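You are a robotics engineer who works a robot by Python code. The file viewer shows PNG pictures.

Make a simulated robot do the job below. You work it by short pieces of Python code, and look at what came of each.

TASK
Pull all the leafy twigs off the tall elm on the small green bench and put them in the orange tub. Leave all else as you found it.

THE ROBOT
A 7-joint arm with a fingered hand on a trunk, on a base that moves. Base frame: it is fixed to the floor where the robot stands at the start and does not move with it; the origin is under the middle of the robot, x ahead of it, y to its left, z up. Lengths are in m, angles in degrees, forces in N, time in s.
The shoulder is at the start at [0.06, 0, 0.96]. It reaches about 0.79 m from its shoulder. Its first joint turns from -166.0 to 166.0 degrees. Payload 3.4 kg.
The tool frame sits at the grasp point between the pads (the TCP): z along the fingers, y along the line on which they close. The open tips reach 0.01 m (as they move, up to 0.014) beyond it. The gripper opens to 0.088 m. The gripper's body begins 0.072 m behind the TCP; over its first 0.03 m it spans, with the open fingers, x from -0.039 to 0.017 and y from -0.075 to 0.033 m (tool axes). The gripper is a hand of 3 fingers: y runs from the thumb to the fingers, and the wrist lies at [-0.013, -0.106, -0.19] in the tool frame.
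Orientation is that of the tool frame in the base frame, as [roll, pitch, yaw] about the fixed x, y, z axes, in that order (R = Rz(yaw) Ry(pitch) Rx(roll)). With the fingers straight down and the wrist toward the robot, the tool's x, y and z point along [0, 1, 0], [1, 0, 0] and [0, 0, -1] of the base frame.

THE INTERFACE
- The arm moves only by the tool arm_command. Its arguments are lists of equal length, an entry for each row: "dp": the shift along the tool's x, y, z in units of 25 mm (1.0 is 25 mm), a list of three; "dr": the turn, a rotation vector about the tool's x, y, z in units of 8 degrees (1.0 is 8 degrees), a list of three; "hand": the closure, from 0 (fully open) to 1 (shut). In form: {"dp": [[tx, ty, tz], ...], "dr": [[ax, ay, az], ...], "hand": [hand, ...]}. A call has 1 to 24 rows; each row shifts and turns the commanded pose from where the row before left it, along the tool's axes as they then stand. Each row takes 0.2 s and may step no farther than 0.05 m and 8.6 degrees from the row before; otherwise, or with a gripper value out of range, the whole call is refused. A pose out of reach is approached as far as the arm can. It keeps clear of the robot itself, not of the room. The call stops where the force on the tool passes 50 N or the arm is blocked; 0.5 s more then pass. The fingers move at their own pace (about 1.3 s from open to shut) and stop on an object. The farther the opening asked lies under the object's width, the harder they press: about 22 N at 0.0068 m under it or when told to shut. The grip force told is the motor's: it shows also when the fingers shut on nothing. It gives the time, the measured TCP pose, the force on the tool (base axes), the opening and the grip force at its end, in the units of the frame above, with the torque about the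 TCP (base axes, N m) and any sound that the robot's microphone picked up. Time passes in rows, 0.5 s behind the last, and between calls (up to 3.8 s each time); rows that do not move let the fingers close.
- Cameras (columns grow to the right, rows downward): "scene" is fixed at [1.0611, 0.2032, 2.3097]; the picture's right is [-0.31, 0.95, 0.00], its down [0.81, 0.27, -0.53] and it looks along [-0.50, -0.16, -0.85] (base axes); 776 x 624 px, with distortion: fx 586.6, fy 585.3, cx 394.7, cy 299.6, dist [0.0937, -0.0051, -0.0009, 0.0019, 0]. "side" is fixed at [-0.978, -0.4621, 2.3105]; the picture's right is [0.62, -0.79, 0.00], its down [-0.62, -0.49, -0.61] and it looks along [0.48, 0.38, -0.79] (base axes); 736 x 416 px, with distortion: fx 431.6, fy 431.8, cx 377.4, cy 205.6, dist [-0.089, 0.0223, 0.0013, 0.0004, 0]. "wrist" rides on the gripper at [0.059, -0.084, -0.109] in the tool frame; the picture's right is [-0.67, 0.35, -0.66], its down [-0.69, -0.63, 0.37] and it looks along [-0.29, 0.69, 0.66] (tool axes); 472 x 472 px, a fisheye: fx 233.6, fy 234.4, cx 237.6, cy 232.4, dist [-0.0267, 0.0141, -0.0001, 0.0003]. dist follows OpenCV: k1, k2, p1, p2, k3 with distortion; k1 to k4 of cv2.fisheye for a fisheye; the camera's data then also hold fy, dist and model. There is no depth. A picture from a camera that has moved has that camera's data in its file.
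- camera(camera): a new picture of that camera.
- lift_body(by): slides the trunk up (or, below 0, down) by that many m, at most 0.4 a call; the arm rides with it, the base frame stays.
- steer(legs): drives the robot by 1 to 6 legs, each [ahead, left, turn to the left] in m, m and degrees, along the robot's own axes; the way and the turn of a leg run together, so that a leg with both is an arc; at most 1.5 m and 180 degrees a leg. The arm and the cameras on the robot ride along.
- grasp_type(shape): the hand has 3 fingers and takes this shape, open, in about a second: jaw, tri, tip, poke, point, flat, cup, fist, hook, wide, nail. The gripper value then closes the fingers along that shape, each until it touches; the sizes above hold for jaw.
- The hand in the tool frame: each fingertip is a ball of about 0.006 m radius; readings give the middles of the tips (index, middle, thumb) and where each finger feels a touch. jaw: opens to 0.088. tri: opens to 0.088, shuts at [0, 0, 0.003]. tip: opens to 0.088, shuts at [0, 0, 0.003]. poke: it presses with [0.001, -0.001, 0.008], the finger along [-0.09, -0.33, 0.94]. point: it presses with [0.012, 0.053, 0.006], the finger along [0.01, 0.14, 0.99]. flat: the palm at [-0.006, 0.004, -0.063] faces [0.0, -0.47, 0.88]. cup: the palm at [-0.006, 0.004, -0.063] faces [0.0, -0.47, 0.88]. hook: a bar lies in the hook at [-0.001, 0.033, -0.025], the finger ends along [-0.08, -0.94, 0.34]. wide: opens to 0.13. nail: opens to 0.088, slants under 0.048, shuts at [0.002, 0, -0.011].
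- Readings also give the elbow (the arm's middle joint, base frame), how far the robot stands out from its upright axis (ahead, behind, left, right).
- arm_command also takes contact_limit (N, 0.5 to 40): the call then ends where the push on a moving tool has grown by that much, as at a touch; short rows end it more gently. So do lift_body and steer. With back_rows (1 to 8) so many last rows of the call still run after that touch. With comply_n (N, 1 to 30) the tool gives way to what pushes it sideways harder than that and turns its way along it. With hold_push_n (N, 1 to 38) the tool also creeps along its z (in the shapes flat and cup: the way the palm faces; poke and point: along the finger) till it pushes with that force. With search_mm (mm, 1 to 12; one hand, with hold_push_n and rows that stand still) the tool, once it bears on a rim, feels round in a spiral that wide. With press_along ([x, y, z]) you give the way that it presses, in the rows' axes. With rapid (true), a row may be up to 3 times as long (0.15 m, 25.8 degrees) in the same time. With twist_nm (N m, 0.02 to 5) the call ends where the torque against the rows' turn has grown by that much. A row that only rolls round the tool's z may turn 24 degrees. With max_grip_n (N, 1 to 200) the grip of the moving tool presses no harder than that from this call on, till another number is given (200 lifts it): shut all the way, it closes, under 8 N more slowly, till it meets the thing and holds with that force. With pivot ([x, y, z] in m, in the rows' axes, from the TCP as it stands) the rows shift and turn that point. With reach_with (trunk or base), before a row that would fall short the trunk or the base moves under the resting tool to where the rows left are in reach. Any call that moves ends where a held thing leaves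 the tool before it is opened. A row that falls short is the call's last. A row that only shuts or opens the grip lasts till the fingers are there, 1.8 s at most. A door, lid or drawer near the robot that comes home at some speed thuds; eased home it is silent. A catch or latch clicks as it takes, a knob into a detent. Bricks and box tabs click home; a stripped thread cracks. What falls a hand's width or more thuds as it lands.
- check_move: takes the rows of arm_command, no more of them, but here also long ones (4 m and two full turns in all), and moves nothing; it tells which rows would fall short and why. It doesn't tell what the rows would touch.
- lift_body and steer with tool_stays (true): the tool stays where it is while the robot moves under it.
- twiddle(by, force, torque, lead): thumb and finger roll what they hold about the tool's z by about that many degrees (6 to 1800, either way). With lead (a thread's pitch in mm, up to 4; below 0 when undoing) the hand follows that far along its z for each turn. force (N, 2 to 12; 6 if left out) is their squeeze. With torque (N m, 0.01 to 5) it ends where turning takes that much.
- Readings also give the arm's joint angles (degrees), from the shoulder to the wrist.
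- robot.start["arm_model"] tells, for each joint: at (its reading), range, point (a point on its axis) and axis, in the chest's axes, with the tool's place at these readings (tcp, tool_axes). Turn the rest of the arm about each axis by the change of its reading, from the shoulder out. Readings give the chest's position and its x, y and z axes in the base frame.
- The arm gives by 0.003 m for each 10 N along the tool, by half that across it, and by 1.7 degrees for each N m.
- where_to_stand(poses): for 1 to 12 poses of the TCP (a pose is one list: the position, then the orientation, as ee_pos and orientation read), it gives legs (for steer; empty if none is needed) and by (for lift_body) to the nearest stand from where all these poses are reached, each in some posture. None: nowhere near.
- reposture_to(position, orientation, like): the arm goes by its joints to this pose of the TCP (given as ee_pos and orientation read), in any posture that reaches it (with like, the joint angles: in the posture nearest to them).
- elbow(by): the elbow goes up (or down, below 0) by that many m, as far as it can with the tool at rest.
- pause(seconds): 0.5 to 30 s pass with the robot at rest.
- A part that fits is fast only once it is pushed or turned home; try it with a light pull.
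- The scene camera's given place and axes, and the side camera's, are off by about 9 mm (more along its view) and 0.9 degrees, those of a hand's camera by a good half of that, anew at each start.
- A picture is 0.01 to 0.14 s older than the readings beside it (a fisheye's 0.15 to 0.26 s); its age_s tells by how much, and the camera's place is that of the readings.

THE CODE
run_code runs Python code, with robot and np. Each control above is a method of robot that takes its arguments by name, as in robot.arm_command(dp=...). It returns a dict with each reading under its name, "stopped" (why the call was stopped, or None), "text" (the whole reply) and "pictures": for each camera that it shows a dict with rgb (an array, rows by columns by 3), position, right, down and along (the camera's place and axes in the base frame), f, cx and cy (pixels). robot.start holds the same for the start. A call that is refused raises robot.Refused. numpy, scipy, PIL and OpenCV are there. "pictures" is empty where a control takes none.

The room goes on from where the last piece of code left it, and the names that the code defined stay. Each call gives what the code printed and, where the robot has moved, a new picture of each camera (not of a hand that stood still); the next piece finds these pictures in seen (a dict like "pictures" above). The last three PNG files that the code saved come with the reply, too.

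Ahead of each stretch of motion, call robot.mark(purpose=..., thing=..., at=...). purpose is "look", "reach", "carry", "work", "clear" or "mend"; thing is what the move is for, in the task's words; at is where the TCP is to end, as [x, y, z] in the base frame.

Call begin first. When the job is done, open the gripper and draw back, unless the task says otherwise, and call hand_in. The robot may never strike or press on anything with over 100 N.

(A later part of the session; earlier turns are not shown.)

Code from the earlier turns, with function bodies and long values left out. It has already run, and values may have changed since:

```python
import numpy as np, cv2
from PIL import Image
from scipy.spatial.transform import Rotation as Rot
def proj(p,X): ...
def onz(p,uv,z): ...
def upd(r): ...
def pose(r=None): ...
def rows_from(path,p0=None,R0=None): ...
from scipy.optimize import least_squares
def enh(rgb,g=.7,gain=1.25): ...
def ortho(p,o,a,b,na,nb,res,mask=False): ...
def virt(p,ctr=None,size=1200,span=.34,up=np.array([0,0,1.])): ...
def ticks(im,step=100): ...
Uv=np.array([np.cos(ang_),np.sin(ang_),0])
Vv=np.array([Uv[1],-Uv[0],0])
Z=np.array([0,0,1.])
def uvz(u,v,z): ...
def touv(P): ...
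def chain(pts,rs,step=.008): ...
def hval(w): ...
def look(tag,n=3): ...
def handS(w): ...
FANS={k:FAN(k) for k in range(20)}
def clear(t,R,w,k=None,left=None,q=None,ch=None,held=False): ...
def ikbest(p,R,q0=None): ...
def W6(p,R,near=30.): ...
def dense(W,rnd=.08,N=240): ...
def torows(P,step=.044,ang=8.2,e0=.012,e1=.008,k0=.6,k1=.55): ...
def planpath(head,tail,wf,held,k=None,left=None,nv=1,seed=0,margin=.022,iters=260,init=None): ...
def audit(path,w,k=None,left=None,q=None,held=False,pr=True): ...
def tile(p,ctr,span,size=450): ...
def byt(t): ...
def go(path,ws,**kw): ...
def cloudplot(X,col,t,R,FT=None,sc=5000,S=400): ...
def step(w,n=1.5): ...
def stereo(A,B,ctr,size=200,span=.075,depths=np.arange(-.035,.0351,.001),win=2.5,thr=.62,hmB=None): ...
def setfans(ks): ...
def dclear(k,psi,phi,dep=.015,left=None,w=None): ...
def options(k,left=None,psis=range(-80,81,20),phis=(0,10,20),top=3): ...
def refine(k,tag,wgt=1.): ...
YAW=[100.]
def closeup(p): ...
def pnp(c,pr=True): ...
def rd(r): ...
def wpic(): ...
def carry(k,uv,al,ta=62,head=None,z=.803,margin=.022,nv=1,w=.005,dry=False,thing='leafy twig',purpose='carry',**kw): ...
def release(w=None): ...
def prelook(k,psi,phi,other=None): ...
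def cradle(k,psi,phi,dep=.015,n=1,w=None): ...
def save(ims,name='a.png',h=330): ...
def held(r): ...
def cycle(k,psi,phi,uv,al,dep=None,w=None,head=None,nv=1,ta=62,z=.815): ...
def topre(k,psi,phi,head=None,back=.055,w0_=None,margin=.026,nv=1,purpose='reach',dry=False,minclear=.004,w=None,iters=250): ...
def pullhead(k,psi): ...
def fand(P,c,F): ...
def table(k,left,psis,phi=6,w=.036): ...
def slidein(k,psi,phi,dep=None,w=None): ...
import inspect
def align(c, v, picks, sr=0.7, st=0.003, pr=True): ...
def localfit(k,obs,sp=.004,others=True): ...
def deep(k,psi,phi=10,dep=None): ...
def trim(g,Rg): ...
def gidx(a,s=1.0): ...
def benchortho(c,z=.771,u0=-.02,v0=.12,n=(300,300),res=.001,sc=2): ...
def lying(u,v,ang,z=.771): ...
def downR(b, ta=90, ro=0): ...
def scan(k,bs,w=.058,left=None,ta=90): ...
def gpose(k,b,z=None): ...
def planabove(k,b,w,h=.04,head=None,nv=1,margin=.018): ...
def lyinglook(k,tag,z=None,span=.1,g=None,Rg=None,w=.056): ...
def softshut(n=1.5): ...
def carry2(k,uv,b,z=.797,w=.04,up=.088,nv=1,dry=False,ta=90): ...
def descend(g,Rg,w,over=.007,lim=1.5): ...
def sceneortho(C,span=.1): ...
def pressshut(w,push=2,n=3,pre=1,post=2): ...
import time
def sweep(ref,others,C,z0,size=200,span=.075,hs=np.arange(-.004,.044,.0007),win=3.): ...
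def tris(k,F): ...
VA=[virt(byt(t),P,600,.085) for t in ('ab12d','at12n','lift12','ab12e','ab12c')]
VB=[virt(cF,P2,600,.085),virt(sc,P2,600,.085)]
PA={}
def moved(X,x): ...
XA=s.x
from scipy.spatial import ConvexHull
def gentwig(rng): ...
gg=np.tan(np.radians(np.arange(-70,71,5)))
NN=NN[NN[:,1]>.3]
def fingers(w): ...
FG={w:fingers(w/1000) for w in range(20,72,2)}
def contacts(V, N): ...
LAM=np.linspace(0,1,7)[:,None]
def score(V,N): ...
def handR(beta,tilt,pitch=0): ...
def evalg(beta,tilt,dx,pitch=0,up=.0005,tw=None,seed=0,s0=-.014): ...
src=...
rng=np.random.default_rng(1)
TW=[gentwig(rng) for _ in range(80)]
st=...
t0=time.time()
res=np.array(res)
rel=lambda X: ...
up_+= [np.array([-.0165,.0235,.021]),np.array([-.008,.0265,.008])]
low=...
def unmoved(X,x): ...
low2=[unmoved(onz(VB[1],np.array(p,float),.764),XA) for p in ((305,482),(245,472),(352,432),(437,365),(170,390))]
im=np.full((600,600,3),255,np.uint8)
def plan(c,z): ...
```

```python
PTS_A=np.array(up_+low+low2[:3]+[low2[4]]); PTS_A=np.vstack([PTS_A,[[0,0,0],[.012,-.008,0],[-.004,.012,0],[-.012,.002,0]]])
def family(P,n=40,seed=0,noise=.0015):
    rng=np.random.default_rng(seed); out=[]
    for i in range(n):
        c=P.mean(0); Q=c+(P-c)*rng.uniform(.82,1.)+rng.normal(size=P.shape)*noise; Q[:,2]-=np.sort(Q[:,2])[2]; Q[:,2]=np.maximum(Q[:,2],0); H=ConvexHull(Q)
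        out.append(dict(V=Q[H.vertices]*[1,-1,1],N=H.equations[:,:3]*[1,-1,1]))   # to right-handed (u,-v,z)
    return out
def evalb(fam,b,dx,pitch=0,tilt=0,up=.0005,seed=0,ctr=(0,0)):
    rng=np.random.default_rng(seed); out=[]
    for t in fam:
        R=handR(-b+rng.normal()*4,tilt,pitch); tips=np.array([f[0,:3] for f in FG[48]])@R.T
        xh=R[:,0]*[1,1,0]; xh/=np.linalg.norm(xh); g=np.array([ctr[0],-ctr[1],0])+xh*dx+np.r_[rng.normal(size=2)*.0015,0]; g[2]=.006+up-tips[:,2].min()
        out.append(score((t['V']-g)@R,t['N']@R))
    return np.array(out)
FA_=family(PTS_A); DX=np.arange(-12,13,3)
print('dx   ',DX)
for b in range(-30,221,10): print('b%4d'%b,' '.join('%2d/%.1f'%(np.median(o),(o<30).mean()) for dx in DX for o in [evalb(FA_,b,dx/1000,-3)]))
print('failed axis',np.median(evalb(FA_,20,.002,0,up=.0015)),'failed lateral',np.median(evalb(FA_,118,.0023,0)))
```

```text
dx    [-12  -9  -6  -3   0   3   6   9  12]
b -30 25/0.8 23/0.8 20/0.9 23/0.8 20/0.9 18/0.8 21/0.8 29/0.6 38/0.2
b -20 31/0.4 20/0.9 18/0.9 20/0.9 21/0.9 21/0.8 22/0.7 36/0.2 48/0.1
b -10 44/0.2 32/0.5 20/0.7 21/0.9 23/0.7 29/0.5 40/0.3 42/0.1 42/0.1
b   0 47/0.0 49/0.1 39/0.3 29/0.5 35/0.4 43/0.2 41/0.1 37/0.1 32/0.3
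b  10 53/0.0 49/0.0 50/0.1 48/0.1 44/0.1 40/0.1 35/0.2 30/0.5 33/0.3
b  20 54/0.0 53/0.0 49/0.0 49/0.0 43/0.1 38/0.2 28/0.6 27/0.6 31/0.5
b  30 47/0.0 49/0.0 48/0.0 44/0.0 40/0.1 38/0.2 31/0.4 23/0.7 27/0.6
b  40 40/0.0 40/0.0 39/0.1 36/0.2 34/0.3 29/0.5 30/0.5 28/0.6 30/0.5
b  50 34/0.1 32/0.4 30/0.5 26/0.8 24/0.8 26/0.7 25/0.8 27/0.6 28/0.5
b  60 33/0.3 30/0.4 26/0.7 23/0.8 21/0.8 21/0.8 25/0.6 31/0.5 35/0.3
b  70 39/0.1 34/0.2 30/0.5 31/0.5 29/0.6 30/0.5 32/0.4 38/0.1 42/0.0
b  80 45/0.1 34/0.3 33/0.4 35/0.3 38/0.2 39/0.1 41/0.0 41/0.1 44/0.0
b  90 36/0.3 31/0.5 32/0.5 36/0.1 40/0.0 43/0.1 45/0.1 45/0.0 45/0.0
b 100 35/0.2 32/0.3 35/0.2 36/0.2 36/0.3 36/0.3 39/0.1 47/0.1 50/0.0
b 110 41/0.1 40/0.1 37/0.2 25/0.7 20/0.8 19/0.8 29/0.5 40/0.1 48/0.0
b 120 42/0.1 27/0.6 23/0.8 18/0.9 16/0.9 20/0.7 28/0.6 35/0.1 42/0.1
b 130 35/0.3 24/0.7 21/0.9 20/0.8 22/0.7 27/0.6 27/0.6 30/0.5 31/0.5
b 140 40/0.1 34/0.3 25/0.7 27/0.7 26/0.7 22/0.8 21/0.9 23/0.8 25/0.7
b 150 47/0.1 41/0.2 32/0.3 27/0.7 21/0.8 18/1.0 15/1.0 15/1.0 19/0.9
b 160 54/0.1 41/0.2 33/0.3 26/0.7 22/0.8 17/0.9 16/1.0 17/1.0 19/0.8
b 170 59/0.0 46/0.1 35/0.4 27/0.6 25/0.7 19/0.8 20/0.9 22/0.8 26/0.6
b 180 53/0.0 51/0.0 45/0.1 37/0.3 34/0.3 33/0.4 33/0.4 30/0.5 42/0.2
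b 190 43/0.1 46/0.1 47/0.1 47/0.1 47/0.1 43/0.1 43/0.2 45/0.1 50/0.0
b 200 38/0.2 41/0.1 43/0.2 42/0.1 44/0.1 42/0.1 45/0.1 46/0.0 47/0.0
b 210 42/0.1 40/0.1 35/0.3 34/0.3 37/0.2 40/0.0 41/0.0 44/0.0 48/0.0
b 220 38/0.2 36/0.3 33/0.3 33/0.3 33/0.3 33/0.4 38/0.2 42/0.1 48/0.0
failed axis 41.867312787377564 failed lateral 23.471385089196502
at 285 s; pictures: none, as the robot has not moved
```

```python
def gposeb(ctr,b,dx=0.,dy=0.,pitch=-3.,zs=.761):
    R=downR(b)@Rot.from_euler('x',pitch,degrees=True).as_matrix(); R0=downR(b); g=uvz(ctr[0],ctr[1],0)+R0[:,0]*dx+R0[:,1]*dy
    g[2]=zs+.006-(np.array([f[0,:3] for f in FG[56]])@R.T)[:,2].min()+.001; return g,R
ctrA=(.174+XA[0],.336+XA[1]); bA=-20
g,Rg=gposeb(ctrA,bA,-.004,-.001); FANS[12]=lying(ctrA[0],ctrA[1],36,.773); print(touv(g))
def turnover(g,Rg,b,w,h=.035,head=None,mid=None,ws0=None,k=None):
    t,R=pose(); w0=W6(t,R,YAW[0]); wg=W6(g,Rg,32.9-b); hd=[w0]+[w0+np.r_[x,0,0,0] for x in (head or [])]
    P,c=planpath(hd,[wg+np.r_[0,0,h+.018,0,0,0],wg+np.r_[0,0,h,0,0,0]],lambda s:w,False,margin=.015,iters=150,nv=1)
    path=torows(P,step=.04); o=audit(path,w); print(o[0].T.round(3)); return path,o,wg[3]
path,o,yw=turnover(g,Rg,bA,.062)
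print([np.round(clear(g+Z*s,Rg,.062,12),3) for s in (.03,.015,.008)])
dp,dr=rows_from(path+[(g,Rg)]); print(robot.check_move(dp=dp,dr=dr,hand=[.3]*len(dp))['text'][:400])
```

```text
[0.1958 0.3405 0.7713]
rows 19 clear wood/leaf/room [0.024 0.023 0.005] at [13  7  3] ikerr 0.0001 jump 9 margin 24 [-15.  41.   8. 122.   7. -24. -11.]
[[0.05  0.044 0.039 0.036 0.033 0.032 0.033 0.033 0.033 0.033 0.03  0.027 0.025 0.024 0.025 0.026 0.028 0.031 0.033]
 [0.032 0.031 0.031 0.03  0.028 0.025 0.023 0.023 0.023 0.025 0.026 0.028 0.031 0.033 0.034 0.035 0.036 0.032 0.023]
 [0.007 0.006 0.005 0.005 0.005 0.007 0.008 0.011 0.013 0.017 0.02  0.024 0.027 0.031 0.031 0.025 0.018 0.012 0.01 ]]
[array([0.034, 0.043, 0.009]), array([0.035, 0.038, 0.009]), array([0.037, 0.037, 0.008])]
every row is in reach
fingertips at the last pose, as now bent (base frame): [[0.956, -0.486, 0.77], [0.945, -0.477, 0.77], [0.995, -0.426, 0.767]]
at 285 s; pictures: scene, wrist, side
```

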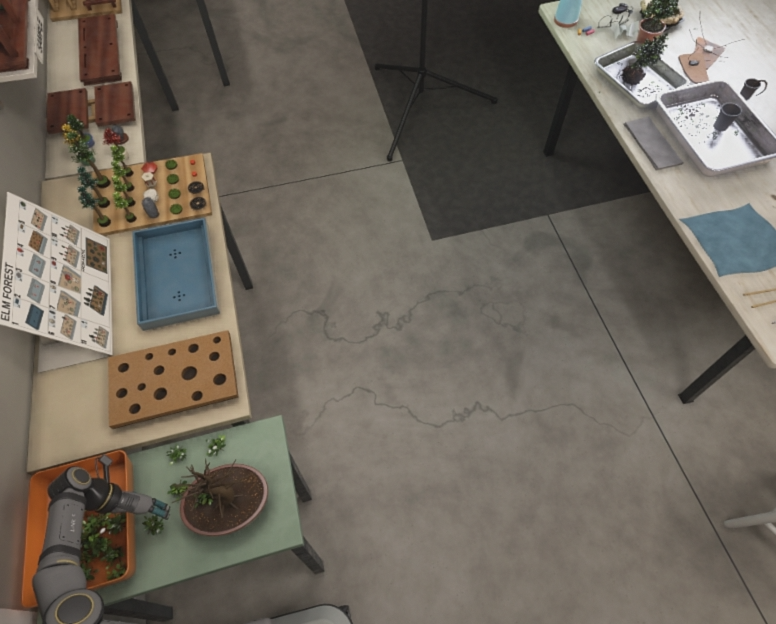

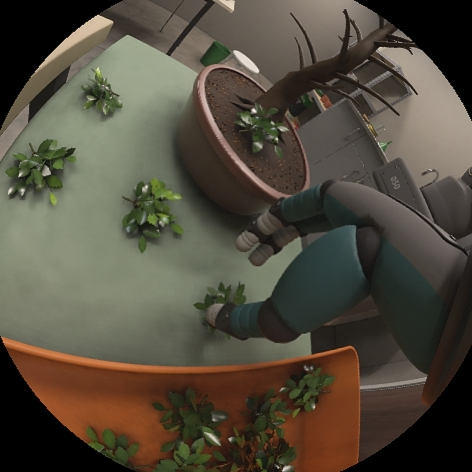

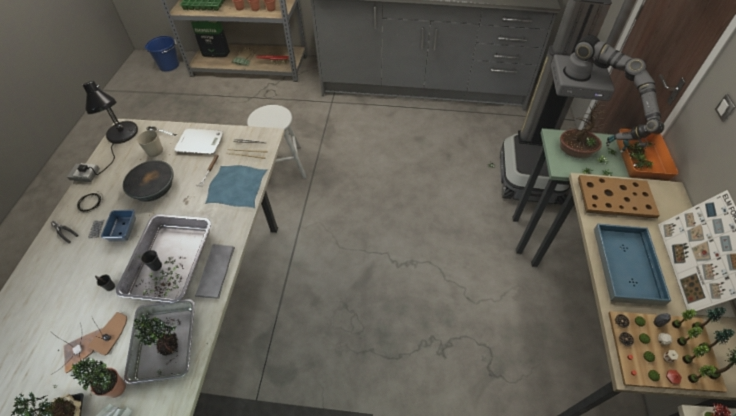

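```python
t,R=pose(); w0=W6(t,R,YAW[0]); wg=W6(g,Rg,32.9-bA); m=(w0+wg)/2; m[:3]=uvz(.185,.322,.835); m2=w0+(wg-w0)*.2; m2[:3]=uvz(.175,.324,.828)
path=torows(dense([w0,m2,m,wg+np.r_[Z*.045-Vv*.003,0,0,0],wg+np.r_[Z*.035,0,0,0]]),step=.04); o=audit(path,.062); print(o[0].T.round(3))
robot.mark(purpose='mend',thing='fallen leafy twig',at=g.tolist())
if o[0].min()>.006:
    r=go(path,.062); YAW[0]=wg[3]
    c=look('ab12g',3); v=virt(c,uvz(*ctrA,.773),700,.1); im=enh(v['rgb'],.62,1.35).copy()
    for q in PTS_A:
        u=proj(v,moved(uvz(.174+q[0],.336+q[1],.761+q[2]),XA))[0]; cv2.circle(im,(int(u[0]),int(u[1])),3,(255,0,0) if q[2]>.005 else (0,0,255),-1)
    for f in fingers(.062):
        u=proj(v,g+Rg@f[0,:3])[0]; cv2.circle(im,(int(u[0]),int(u[1])),40,(0,255,255),1,cv2.LINE_AA)
    Image.fromarray(ticks(im,50)).save('a.png')
```

```text
rows 19 clear wood/leaf/room [0.016 0.023 0.008] at [ 6 18  5] ikerr 0.0001 jump 10 margin 25 [-15.  41.   8. 122.   8. -24. -12.]
[[0.047 0.038 0.03  0.025 0.02  0.018 0.016 0.017 0.018 0.021 0.025 0.022 0.02  0.02  0.02  0.021 0.024 0.028 0.033]
 [0.036 0.04  0.041 0.037 0.035 0.034 0.035 0.037 0.037 0.037 0.037 0.037 0.037 0.037 0.036 0.035 0.033 0.031 0.023]
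 [0.009 0.01  0.011 0.01  0.008 0.008 0.009 0.011 0.014 0.019 0.026 0.032 0.035 0.038 0.038 0.032 0.024 0.016 0.01 ]]
go: t 289.6 None err mm [-1.8  0.8  0.4] deg 0.1 w 0.0603 grip 0.0 q [-17.  42.   6. 122.   6. -24.  -8.] [] {}
at 290 s; pictures: scene, wrist, side, a.png
```

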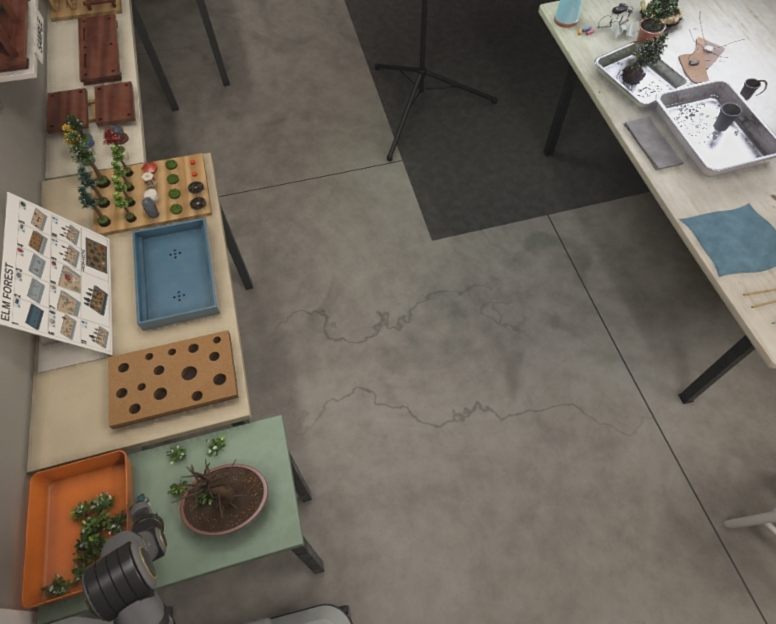

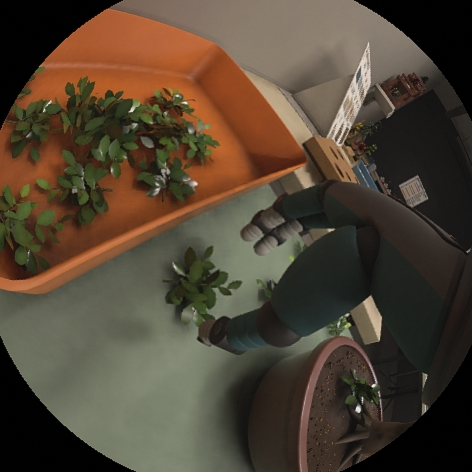

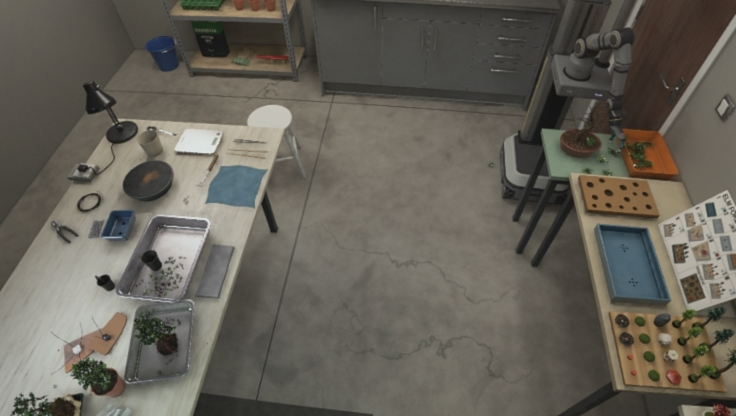

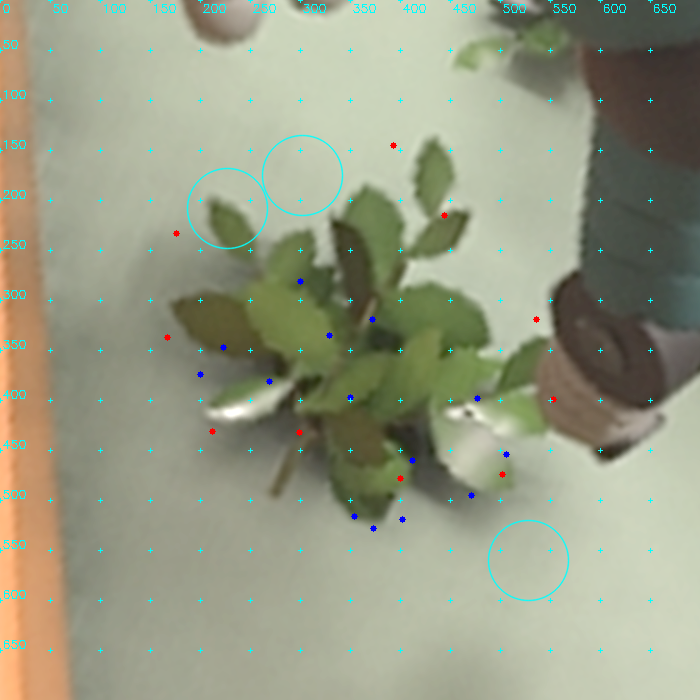

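```python
PA['ltip']=uvz(.174-.0165,.336+.0235,.782); PA['l2']=uvz(.174-.008,.336+.0265,.769)
obs=[(v,'top',(436,138)),(v,'leaf2',(468,212)),(v,'ltip',(209,200)),(v,'l2',(172,303)),(v,'lowleaf',(206,412)),(v,'hub',(308,428)),(v,'stalk',(273,496)),(v,'r3',(508,485))]
s=least_squares(lambda x:np.concatenate([proj(vv,moved(PA[n],x))[0]-p for vv,n,p in obs]),XA,loss='soft_l1',f_scale=8); print(s.x[:2].round(4),np.degrees(s.x[2]).round(1),s.fun.round()); XA=s.x
FA_=family(PTS_A,60,1)
for b in range(-45,-9,5): print('b%4d'%b,' '.join('%2d/%.2f'%(np.median(o),(o<28).mean()) for dx in DX for o in [evalb(FA_,b,dx/1000,-3)]))
```

```text
[0.0214 0.006 ] 12.0 [ -7.   5.   5.   4.  -2.  14.  19.  12.  18.  -1.  -0.  -9. -11.  -5.  -4.  -6.]
b -45 36/0.18 28/0.47 26/0.62 26/0.60 26/0.60 22/0.70 27/0.52 30/0.37 34/0.25
b -40 33/0.23 27/0.55 23/0.77 23/0.67 24/0.67 21/0.62 26/0.57 29/0.42 35/0.20
b -35 29/0.42 26/0.67 23/0.78 22/0.78 21/0.72 20/0.73 23/0.70 29/0.43 37/0.17
b -30 25/0.67 23/0.82 22/0.77 22/0.75 20/0.77 16/0.85 20/0.73 30/0.40 42/0.13
b -25 25/0.65 20/0.82 20/0.88 21/0.82 16/0.83 14/0.82 22/0.70 33/0.32 45/0.07
b -20 29/0.48 19/0.85 18/0.95 19/0.88 20/0.80 19/0.77 27/0.52 38/0.23 46/0.05
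b -15 41/0.23 19/0.70 15/0.93 17/0.87 22/0.70 25/0.53 34/0.35 39/0.13 42/0.03
b -10 50/0.02 30/0.47 19/0.80 18/0.82 24/0.57 34/0.33 37/0.15 38/0.10 38/0.10
at 290 s; pictures: none, as the robot has not moved
```

```python
ctrA=(.174+XA[0],.336+XA[1]); bA=-10; g,Rg=gposeb(ctrA,bA,-.004,-.001)
def angles(r):
    T=r.get('touch') or [None]*3; F=np.array(r['fingertips']); out=[]
    for i in range(3):
        if T[i] is None: out.append(None); continue
        d=(np.array(T[i])-F[i])*1000; out.append(dict(p=(np.array(T[i])*1000).round(1).tolist(),lat=int(np.degrees(np.arctan2(d[0],abs(d[1])))),down=int(np.degrees(np.arctan2(d[2],abs(d[1]))))))
    print('w',r['grip_width'],'grip',r['grasp_force'],'F',r.get('mean force'),'z %.4f'%pose()[0][2]); [print('  ',n,o) for n,o in zip(('index','middle','thumb'),out)]
    return out
def closeto(w,n=1.5,post=1):
    r=upd(robot.arm_command(dp=[[0,0,0]]*(1+post),dr=[[0,0,0]]*(1+post),hand=[hval(w)]*(1+post),max_grip_n=n)); return r
def descend(g,Rg,w,over=.005,lim=1.5):
    t,R=pose(); h=t[2]-g[2]; hs=[x for x in (.03,.024,.015,.008,.004,.001) if x<h-.003]+[-.002,-over]; rv=Rot.from_matrix(R.T@Rg).as_rotvec(); m=max(1,int(np.ceil(np.degrees(np.linalg.norm(rv))/7)))
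    path=[(g+Z*s,R@Rot.from_rotvec(rv*min(1,(i+1)/m)).as_matrix()) for i,s in enumerate(hs)]; dp,dr=rows_from(path)
    r=upd(robot.arm_command(dp=dp,dr=dr,hand=[hval(w)]*len(dp),contact_limit=lim))
    print('descend t',r['t'],str(r['stopped'])[:18],'uvz',touv(pose()[0]).round(4),'err',((pose()[0]-g)@Rg*1000).round(1),'touch',r.get('touch')); return r
robot.mark(purpose='mend',thing='fallen leafy twig',at=g.tolist())
r=descend(g,Rg,.062); YAW[0]=32.9-bA; i1=tile(wpic(),pose()[0],.1,600)
if pose()[0][2]<g[2]+.003: r=closeto(.028); angles(r)
Image.fromarray(np.hstack([i1,tile(wpic(),pose()[0],.1,600)])).save('a.png')
```

```text
descend t 292.0 stopped in row 8:  uvz [0.1969 0.3374 0.7721] err [-0.3 -1.3 -0.8] touch [None, None, [0.0039, -0.0419, 0.0091]]
w 0.044 grip 2.1 F [0.13, -0.05, 2.33] z 0.7724
   index {'p': [5.7, 22.1, 4.0], 'lat': 7, 'down': 15}
   middle None
   thumb {'p': [0.7, -29.8, 8.0], 'lat': 73, 'down': 87}
at 293 s; pictures: scene, wrist, side, a.png
```

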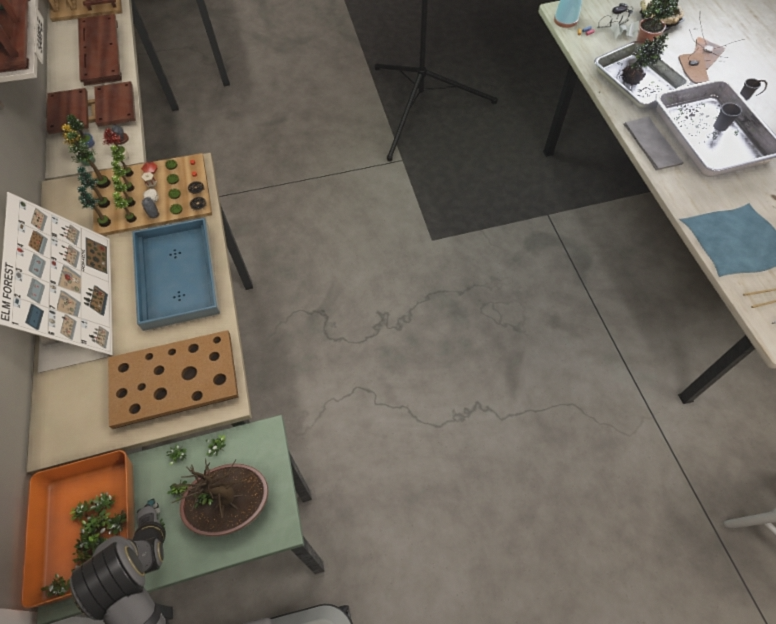

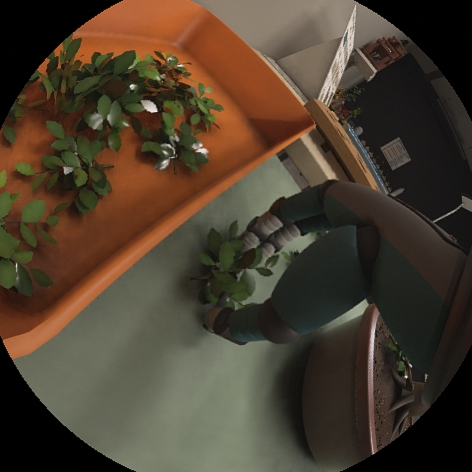

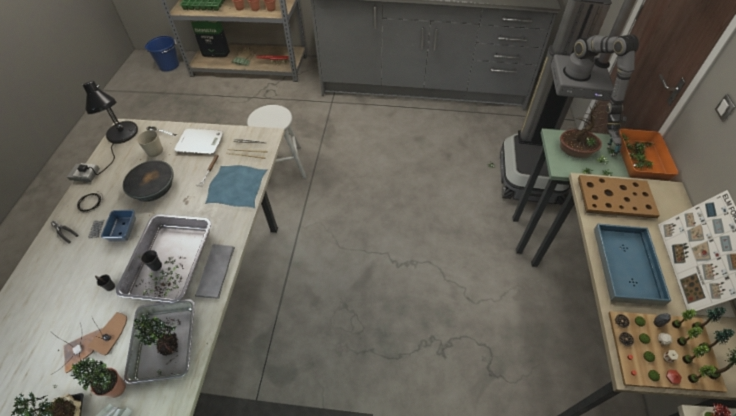

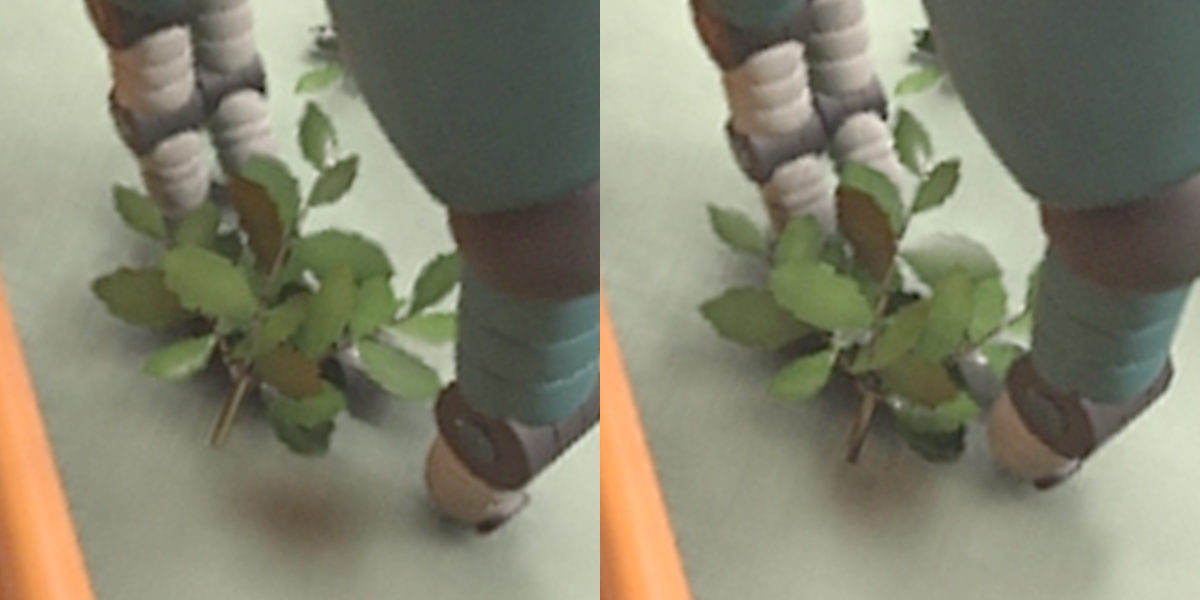

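```python
t,R=pose(); robot.mark(purpose='mend',thing='fallen leafy twig',at=uvz(.09,.47,.8).tolist())
r=go([(t+Z*s,Rg) for s in (.0007,.0012,.002,.004,.008,.008,.008)],.028); angles(r)
Image.fromarray(tile(wpic(),pose()[0],.1,600)).save('a.png')
```

```text
go: t 295.0 stopped in row 7: the held thing left the tool; the commanded pose is now the measured one err mm [ 0.9 -2.5 -2.4] deg 0.4 w 0.0334 grip 1.2 q [-25.  47.   2. 120.  22. -28. -10.] [] {'touch': [[0.0051, 0.017, 0.004], None, [-0.0016, -0.0211, 0.0085]], 'stopped in row 7': 'the held thing left the tool; the commanded pose is now the measured one'}
w 0.0334 grip 1.2 F [0.4, 0.32, -0.34] z 0.7780
   index {'p': [5.1, 17.0, 4.0], 'lat': 0, 'down': 0}
   middle None
   thumb {'p': [-1.6, -21.1, 8.5], 'lat': -34, 'down': 61}
at 295 s; pictures: scene, wrist, side, a.png
```

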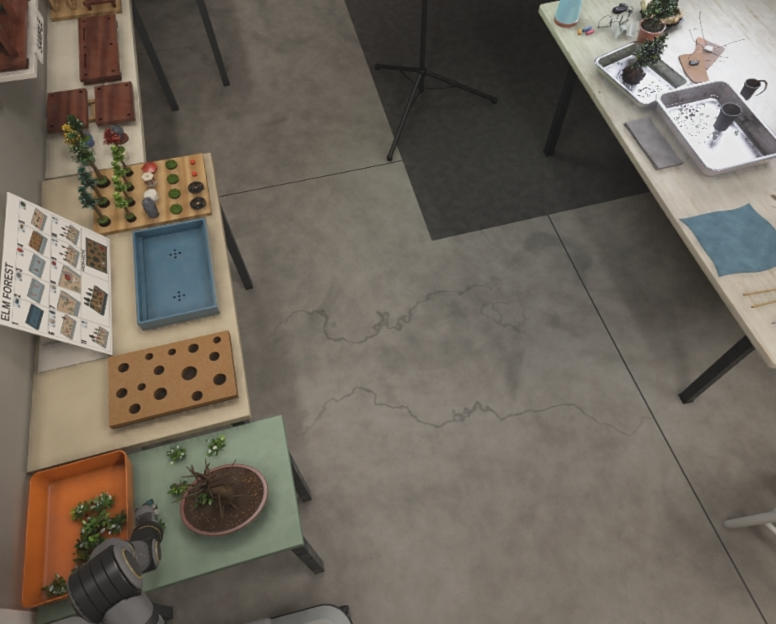

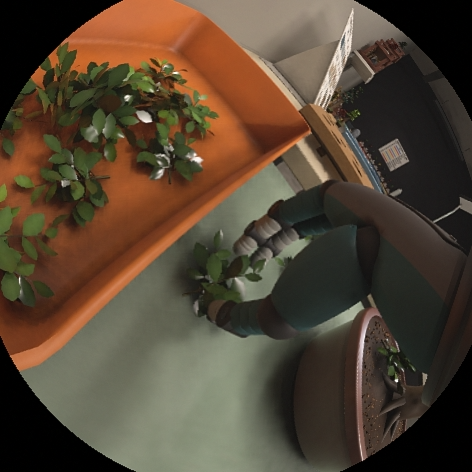

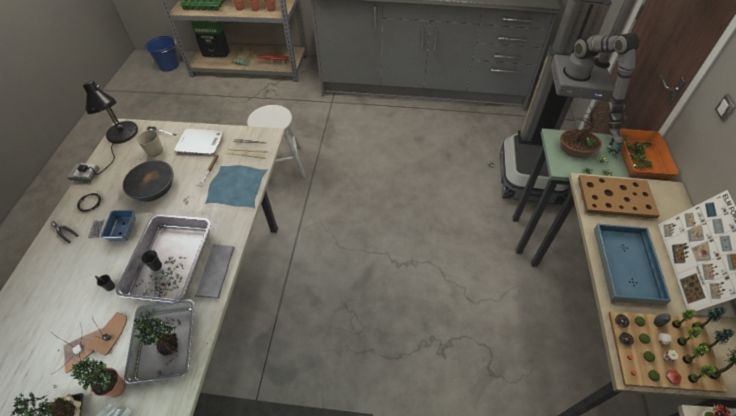

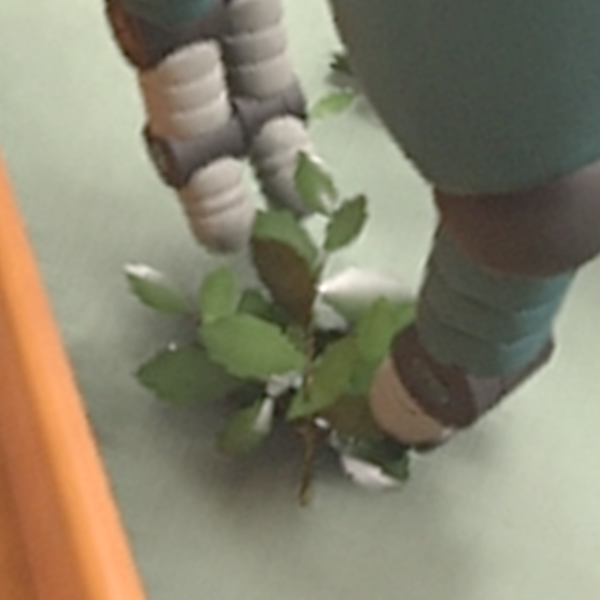

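```python
c=look('slip12b',3); v=virt(c,pose()[0],600,.1)
obs=[(v,'top',(305,152)),(v,'leaf2',(363,195)),(v,'ltip',(127,268)),(v,'l2',(136,377)),(v,'lowleaf',(218,452)),(v,'hub',(308,425)),(v,'stalk',(305,503))]
s=least_squares(lambda x:np.concatenate([proj(vv,moved(PA[n],x))[0]-p for vv,n,p in obs]),XA,loss='soft_l1',f_scale=8); print(s.x[:2].round(4),np.degrees(s.x[2]).round(1),s.fun.round()); XA=s.x
def vpose(hub,b,ta=55,back=.023,h=.020,zs=.761,lat=0.):
    R=downR(b,ta); R0=downR(b); g=uvz(hub[0],hub[1],zs+h)+R0[:,1]*back+R0[:,0]*(.0018+lat); return g,R
hubA=touv(moved(PA['hub'],XA))[:2]; bA=27+np.degrees(XA[2]); g,Rg=vpose(hubA,bA); print(hubA,bA,touv(g))
for w in (.034,.04):
    H,nf=handS(w); P=H[:,:3]@Rg.T+g; print(w,'lowest',((P[:,2]-H[:,3]).min()-.761).round(4),np.round(clear(g,Rg,w,12,q=ikbest(g,Rg)[0]),3),ikbest(g,Rg)[1])
def overlay(c,g,Rg,w,ctr,pts=None,span=.1,size=700):
    v=virt(c,ctr,size,span); im=enh(v['rgb'],.62,1.35).copy()
    for q in (pts if pts is not None else []):
        u=proj(v,q)[0]; cv2.circle(im,(int(u[0]),int(u[1])),3,(255,0,0),-1)
    for f in fingers(w):
        u=proj(v,g+Rg@f[0,:3])[0]; cv2.circle(im,(int(u[0]),int(u[1])),int(.006*size/span),(0,255,255),1,cv2.LINE_AA)
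    u=proj(v,g)[0]; cv2.drawMarker(im,(int(u[0]),int(u[1])),(255,255,0),cv2.MARKER_CROSS,14)
    return ticks(im,50),v
Image.fromarray(overlay(c,g,Rg,.034,g,[moved(x,XA) for x in PA.values()])[0]).save('a.png')
```

```text
[0.029  0.0041] -0.5 [ -5.  25.  -3.  25.  15.  18.  14.   3.   5.  -8.  -6.  -3.  -8. -10.]
[0.2154 0.3481] 26.532390810646092 [0.194  0.3395 0.781 ]
0.034 lowest -0.0016 [ 0.028  0.007 -0.003] 57.15678543350857
0.04 lowest -0.0034 [ 0.028  0.006 -0.004] 57.15678543350857
at 295 s; pictures: a.png
```

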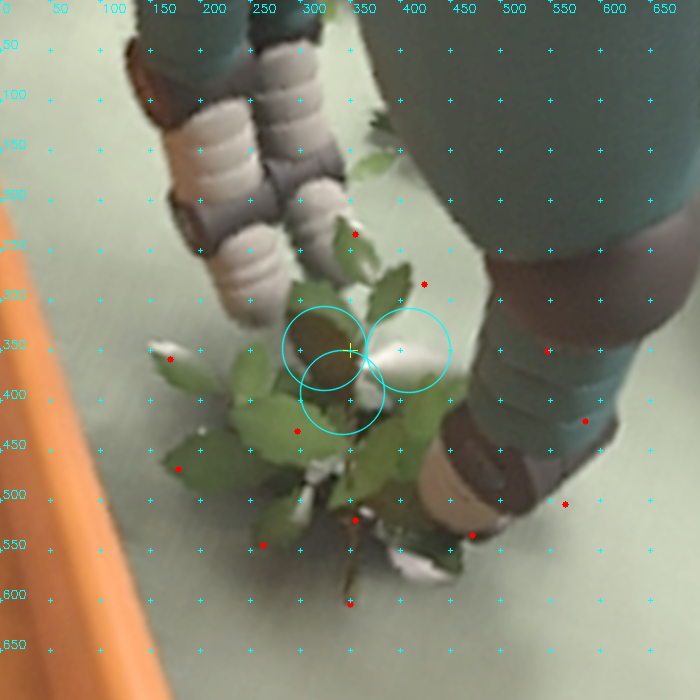

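```python
g,Rg=vpose(hubA,bA,h=.0225); t,R=pose(); w0=W6(t,R,YAW[0]); wg=W6(g,Rg,32.9-bA); a=Rg[:,2]
pre=wg-np.r_[a*.036,0,0,0]
P=dense([w0,w0+np.r_[Z*.012,0,0,0],(w0+pre)/2+np.r_[Z*.026,0,0,0],pre]); path=[(t,R)]+torows(P,step=.04,e0=.004); n=len(path); ws=[.05]*4+[.034]*(n-4); o=audit(path,ws,12); print(o[0].T.round(3))
robot.mark(purpose='mend',thing='fallen leafy twig',at=g.tolist())
if o[0][3:].min()>.004:
    r=go(path,ws,max_grip_n=20); YAW[0]=wg[3]
    c=look('pre12v',3); im,v=overlay(c,g,Rg,.034,g,[moved(x,XA) for x in PA.values()]); Image.fromarray(im).save('a.png')
```

```text
rows 9 clear wood/leaf/room [0.024 0.022 0.006] at [5 8 0] ikerr 0.0001 jump 13 margin 26 [-45.  58. -35.  87.  40.  46.  19.]
[[0.05  0.049 0.042 0.031 0.025 0.024 0.026 0.026 0.026]
 [0.032 0.034 0.034 0.035 0.04  0.038 0.034 0.028 0.022]
 [0.006 0.012 0.02  0.027 0.033 0.036 0.036 0.033 0.029]]
go: t 297.9 None err mm [-0.9  0.3  0.1] deg 0.3 w 0.0336 grip 0.1 q [-43.  58. -33.  87.  38.  46.  20.] [] {}
at 298 s; pictures: scene, wrist, side, a.png
```

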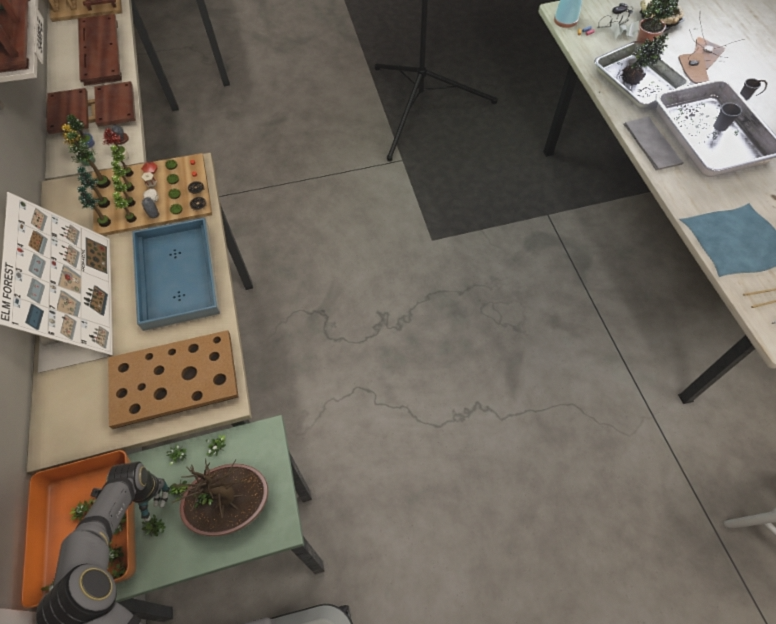

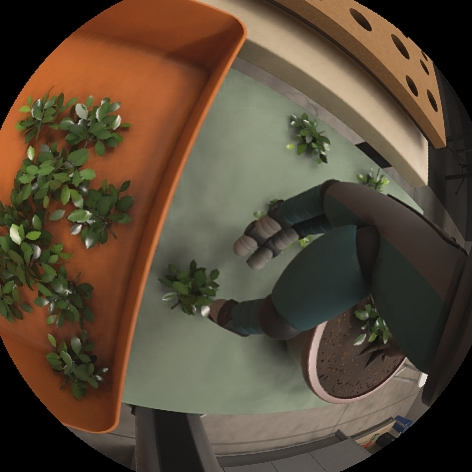

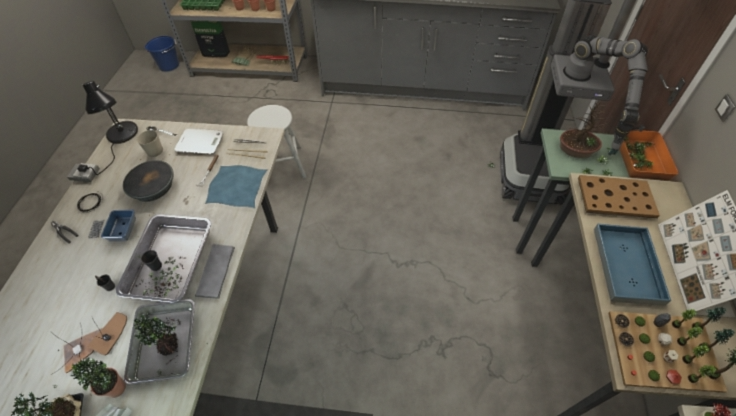

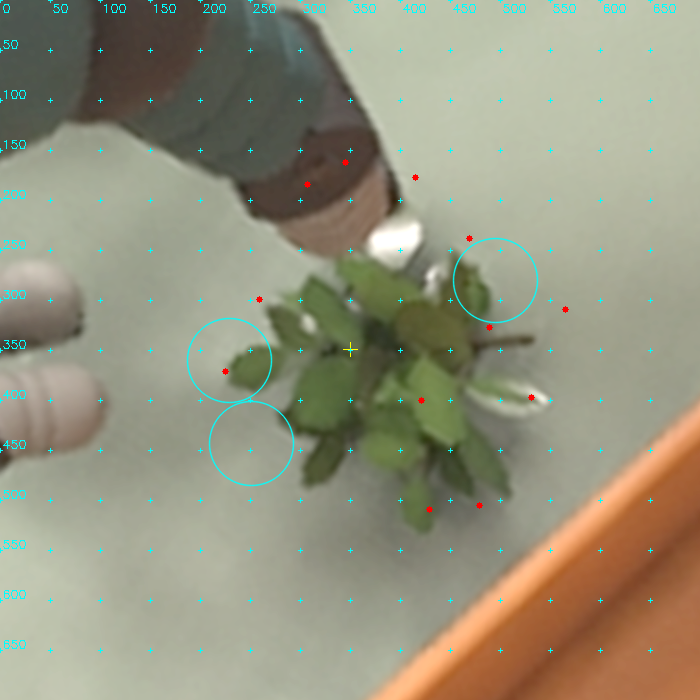

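```python
obs=[(v,'top',(228,380)),(v,'leaf2',(272,306)),(v,'ltip',(425,532)),(v,'l2',(508,494)),(v,'lowleaf',(546,402)),(v,'hub',(472,345)),(v,'stalk',(533,341))]
s=least_squares(lambda x:np.concatenate([proj(vv,moved(PA[n],x))[0]-p for vv,n,p in obs]),XA,loss='soft_l1',f_scale=8); print(s.x[:2].round(4),np.degrees(s.x[2]).round(1),s.fun.round()); XA=s.x
hubA=touv(moved(PA['hub'],XA))[:2]; bA=27+np.degrees(XA[2]); g,Rg=vpose(hubA,bA,h=.0225); print(hubA,bA,touv(g))
def slidedown(g,Rg,w,over=.002,lim=1.5):
    t,R=pose(); a=Rg[:,2]; L=(g-t)@a; hs=[x for x in (.034,.029,.022,.014,.008,.004,.001) if x<L-.002]+[-over]; rv=Rot.from_matrix(R.T@Rg).as_rotvec(); m=max(1,int(np.ceil(np.degrees(np.linalg.norm(rv))/7)))
    path=[(g-a*s,R@Rot.from_rotvec(rv*min(1,(i+1)/m)).as_matrix()) for i,s in enumerate(hs)]; dp,dr=rows_from(path)
    r=upd(robot.arm_command(dp=dp,dr=dr,hand=[hval(w)]*len(dp),contact_limit=lim))
    print('slide t',r['t'],str(r['stopped'])[:18],'uvz',touv(pose()[0]).round(4),'err',((pose()[0]-g)@Rg*1000).round(1),'touch',r.get('touch')); return r
robot.mark(purpose='mend',thing='fallen leafy twig',at=g.tolist())
r=slidedown(g,Rg,.034); YAW[0]=32.9-bA; i1=tile(wpic(),pose()[0],.1,600)
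Image.fromarray(i1).save('a.png')
```

```text
[0.0282 0.0058] 0.4 [ -0.   1.  -9.   3.   6.  -9. -27.  24. -10.   8.  22.  -6.  37. -19.]
[0.2145 0.35  ] 27.407899293786986 [0.1933 0.341  0.7835]
slide t 300.1 None uvz [0.1932 0.3426 0.7824] err [1.4 0.1 1.3] touch [[0.0054, 0.0241, 0.0094], None, None]
at 300 s; pictures: scene, wrist, side, a.png
```

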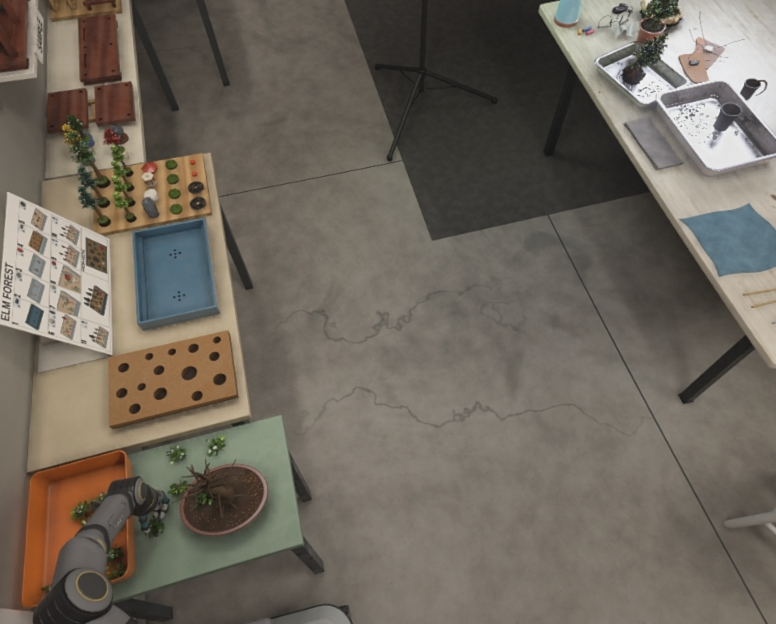

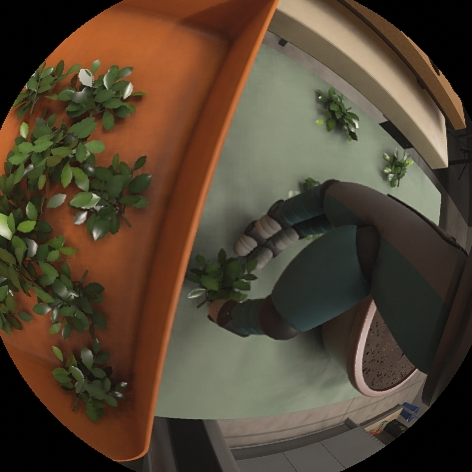

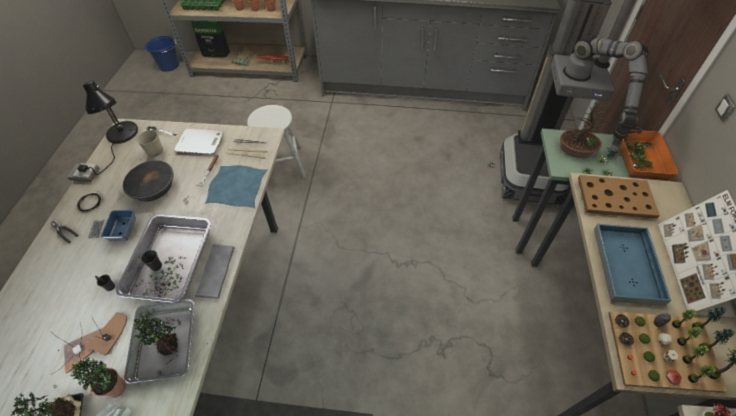

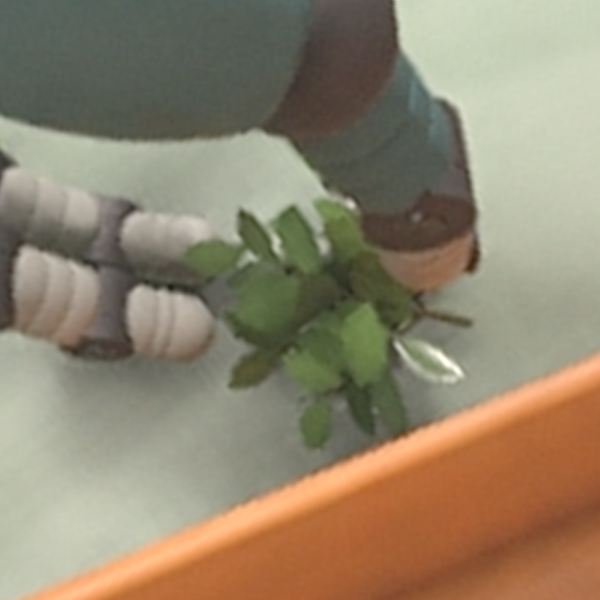

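```python
r=closeto(0.,1.2,2); angles(r); print((np.array(r['fingertips'])*1000).round(1).tolist())
Image.fromarray(tile(wpic(),pose()[0],.1,600)).save('a.png')
```

```text
w 0.0112 grip 1.4 F [-0.05, -0.09, 0.33] z 0.7821
   index {'p': [3.6, 3.4, 5.7], 'lat': -18, 'down': 17}
   middle None
   thumb {'p': [-0.8, -11.0, 5.5], 'lat': -8, 'down': 36}
[[5.0, 7.5, 4.4], [-8.1, 10.1, 4.1], [0.0, -16.1, 1.7]]
at 302 s; pictures: scene, wrist, side, a.png
```

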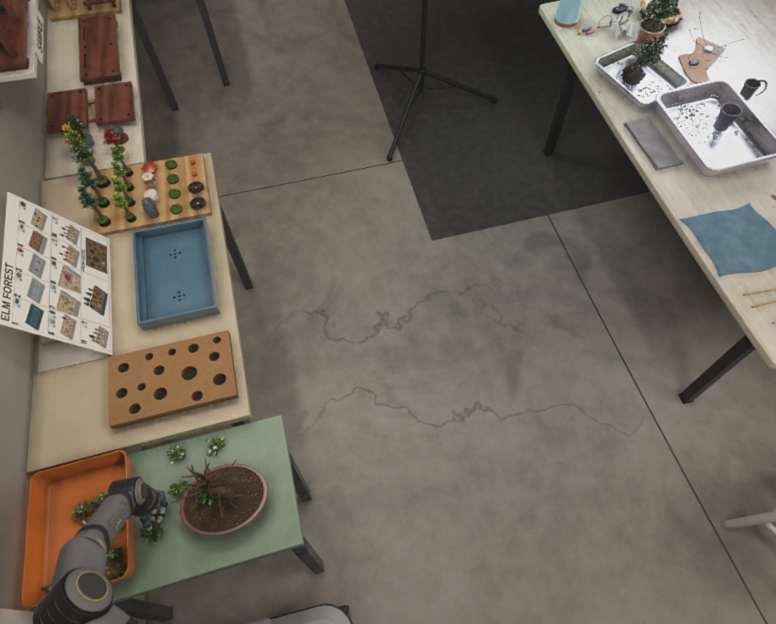

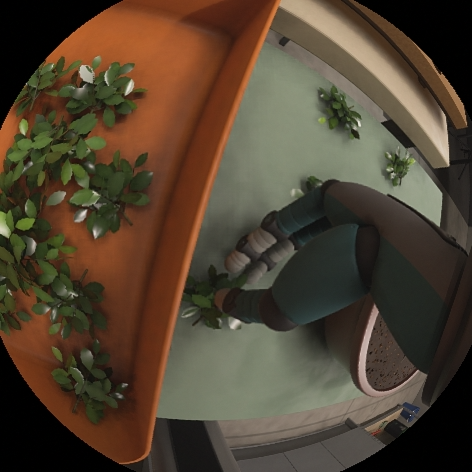

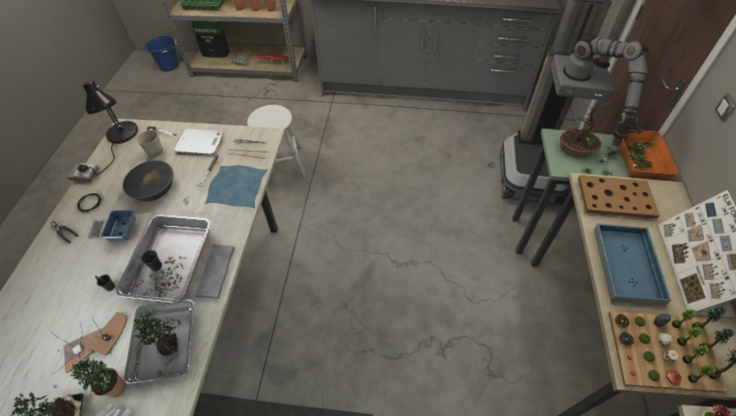

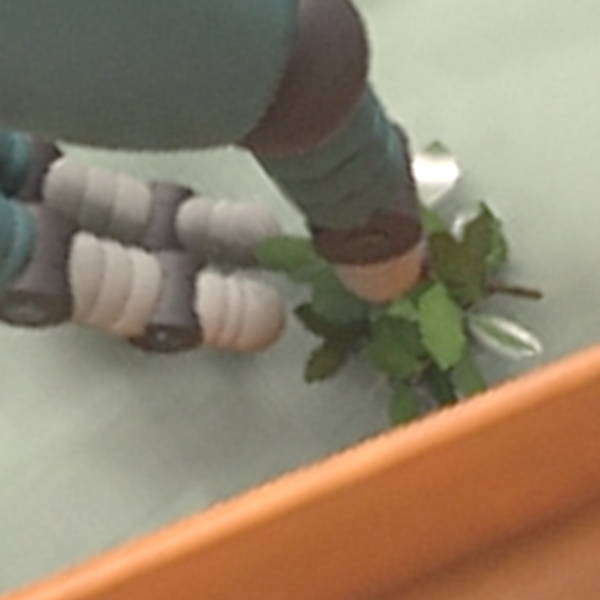

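```python
t,R=pose(); robot.mark(purpose='mend',thing='fallen leafy twig',at=uvz(.09,.47,.8).tolist())
r=go([(t+Z*s-Vv*s*.2,Rg) for s in (.003,.009,.018,.03)],-1,max_grip_n=1); angles(r); print((np.array(r['fingertips'])*1000).round(1).tolist())
Image.fromarray(tile(wpic(),pose()[0],.1,600)).save('a.png')
```

```text
go: t 302.8 stopped in row 4: the held thing left the tool; the commanded pose is now the measured one err mm [  4.1  -4.5 -22.1] deg 0.3 w 0.0017 grip 1.1 q [-45.  58. -31.  90.  39.  41.  22.] [] {'touch': [[0.0042, -0.0004, 0.0055], None, [0.0006, -0.0055, 0.0054]], 'stopped in row 4': 'the held thing left the tool; the commanded pose is now the measured one'}
w 0.0017 grip 1.1 F None z 0.7900
   index {'p': [4.2, -0.4, 5.5], 'lat': -8, 'down': 27}
   middle None
   thumb {'p': [0.6, -5.5, 5.4], 'lat': 10, 'down': 43}
[[4.7, 3.0, 3.7], [-9.6, 5.5, 3.2], [-0.1, -9.2, 1.9]]
at 303 s; pictures: scene, wrist, side, a.png
```

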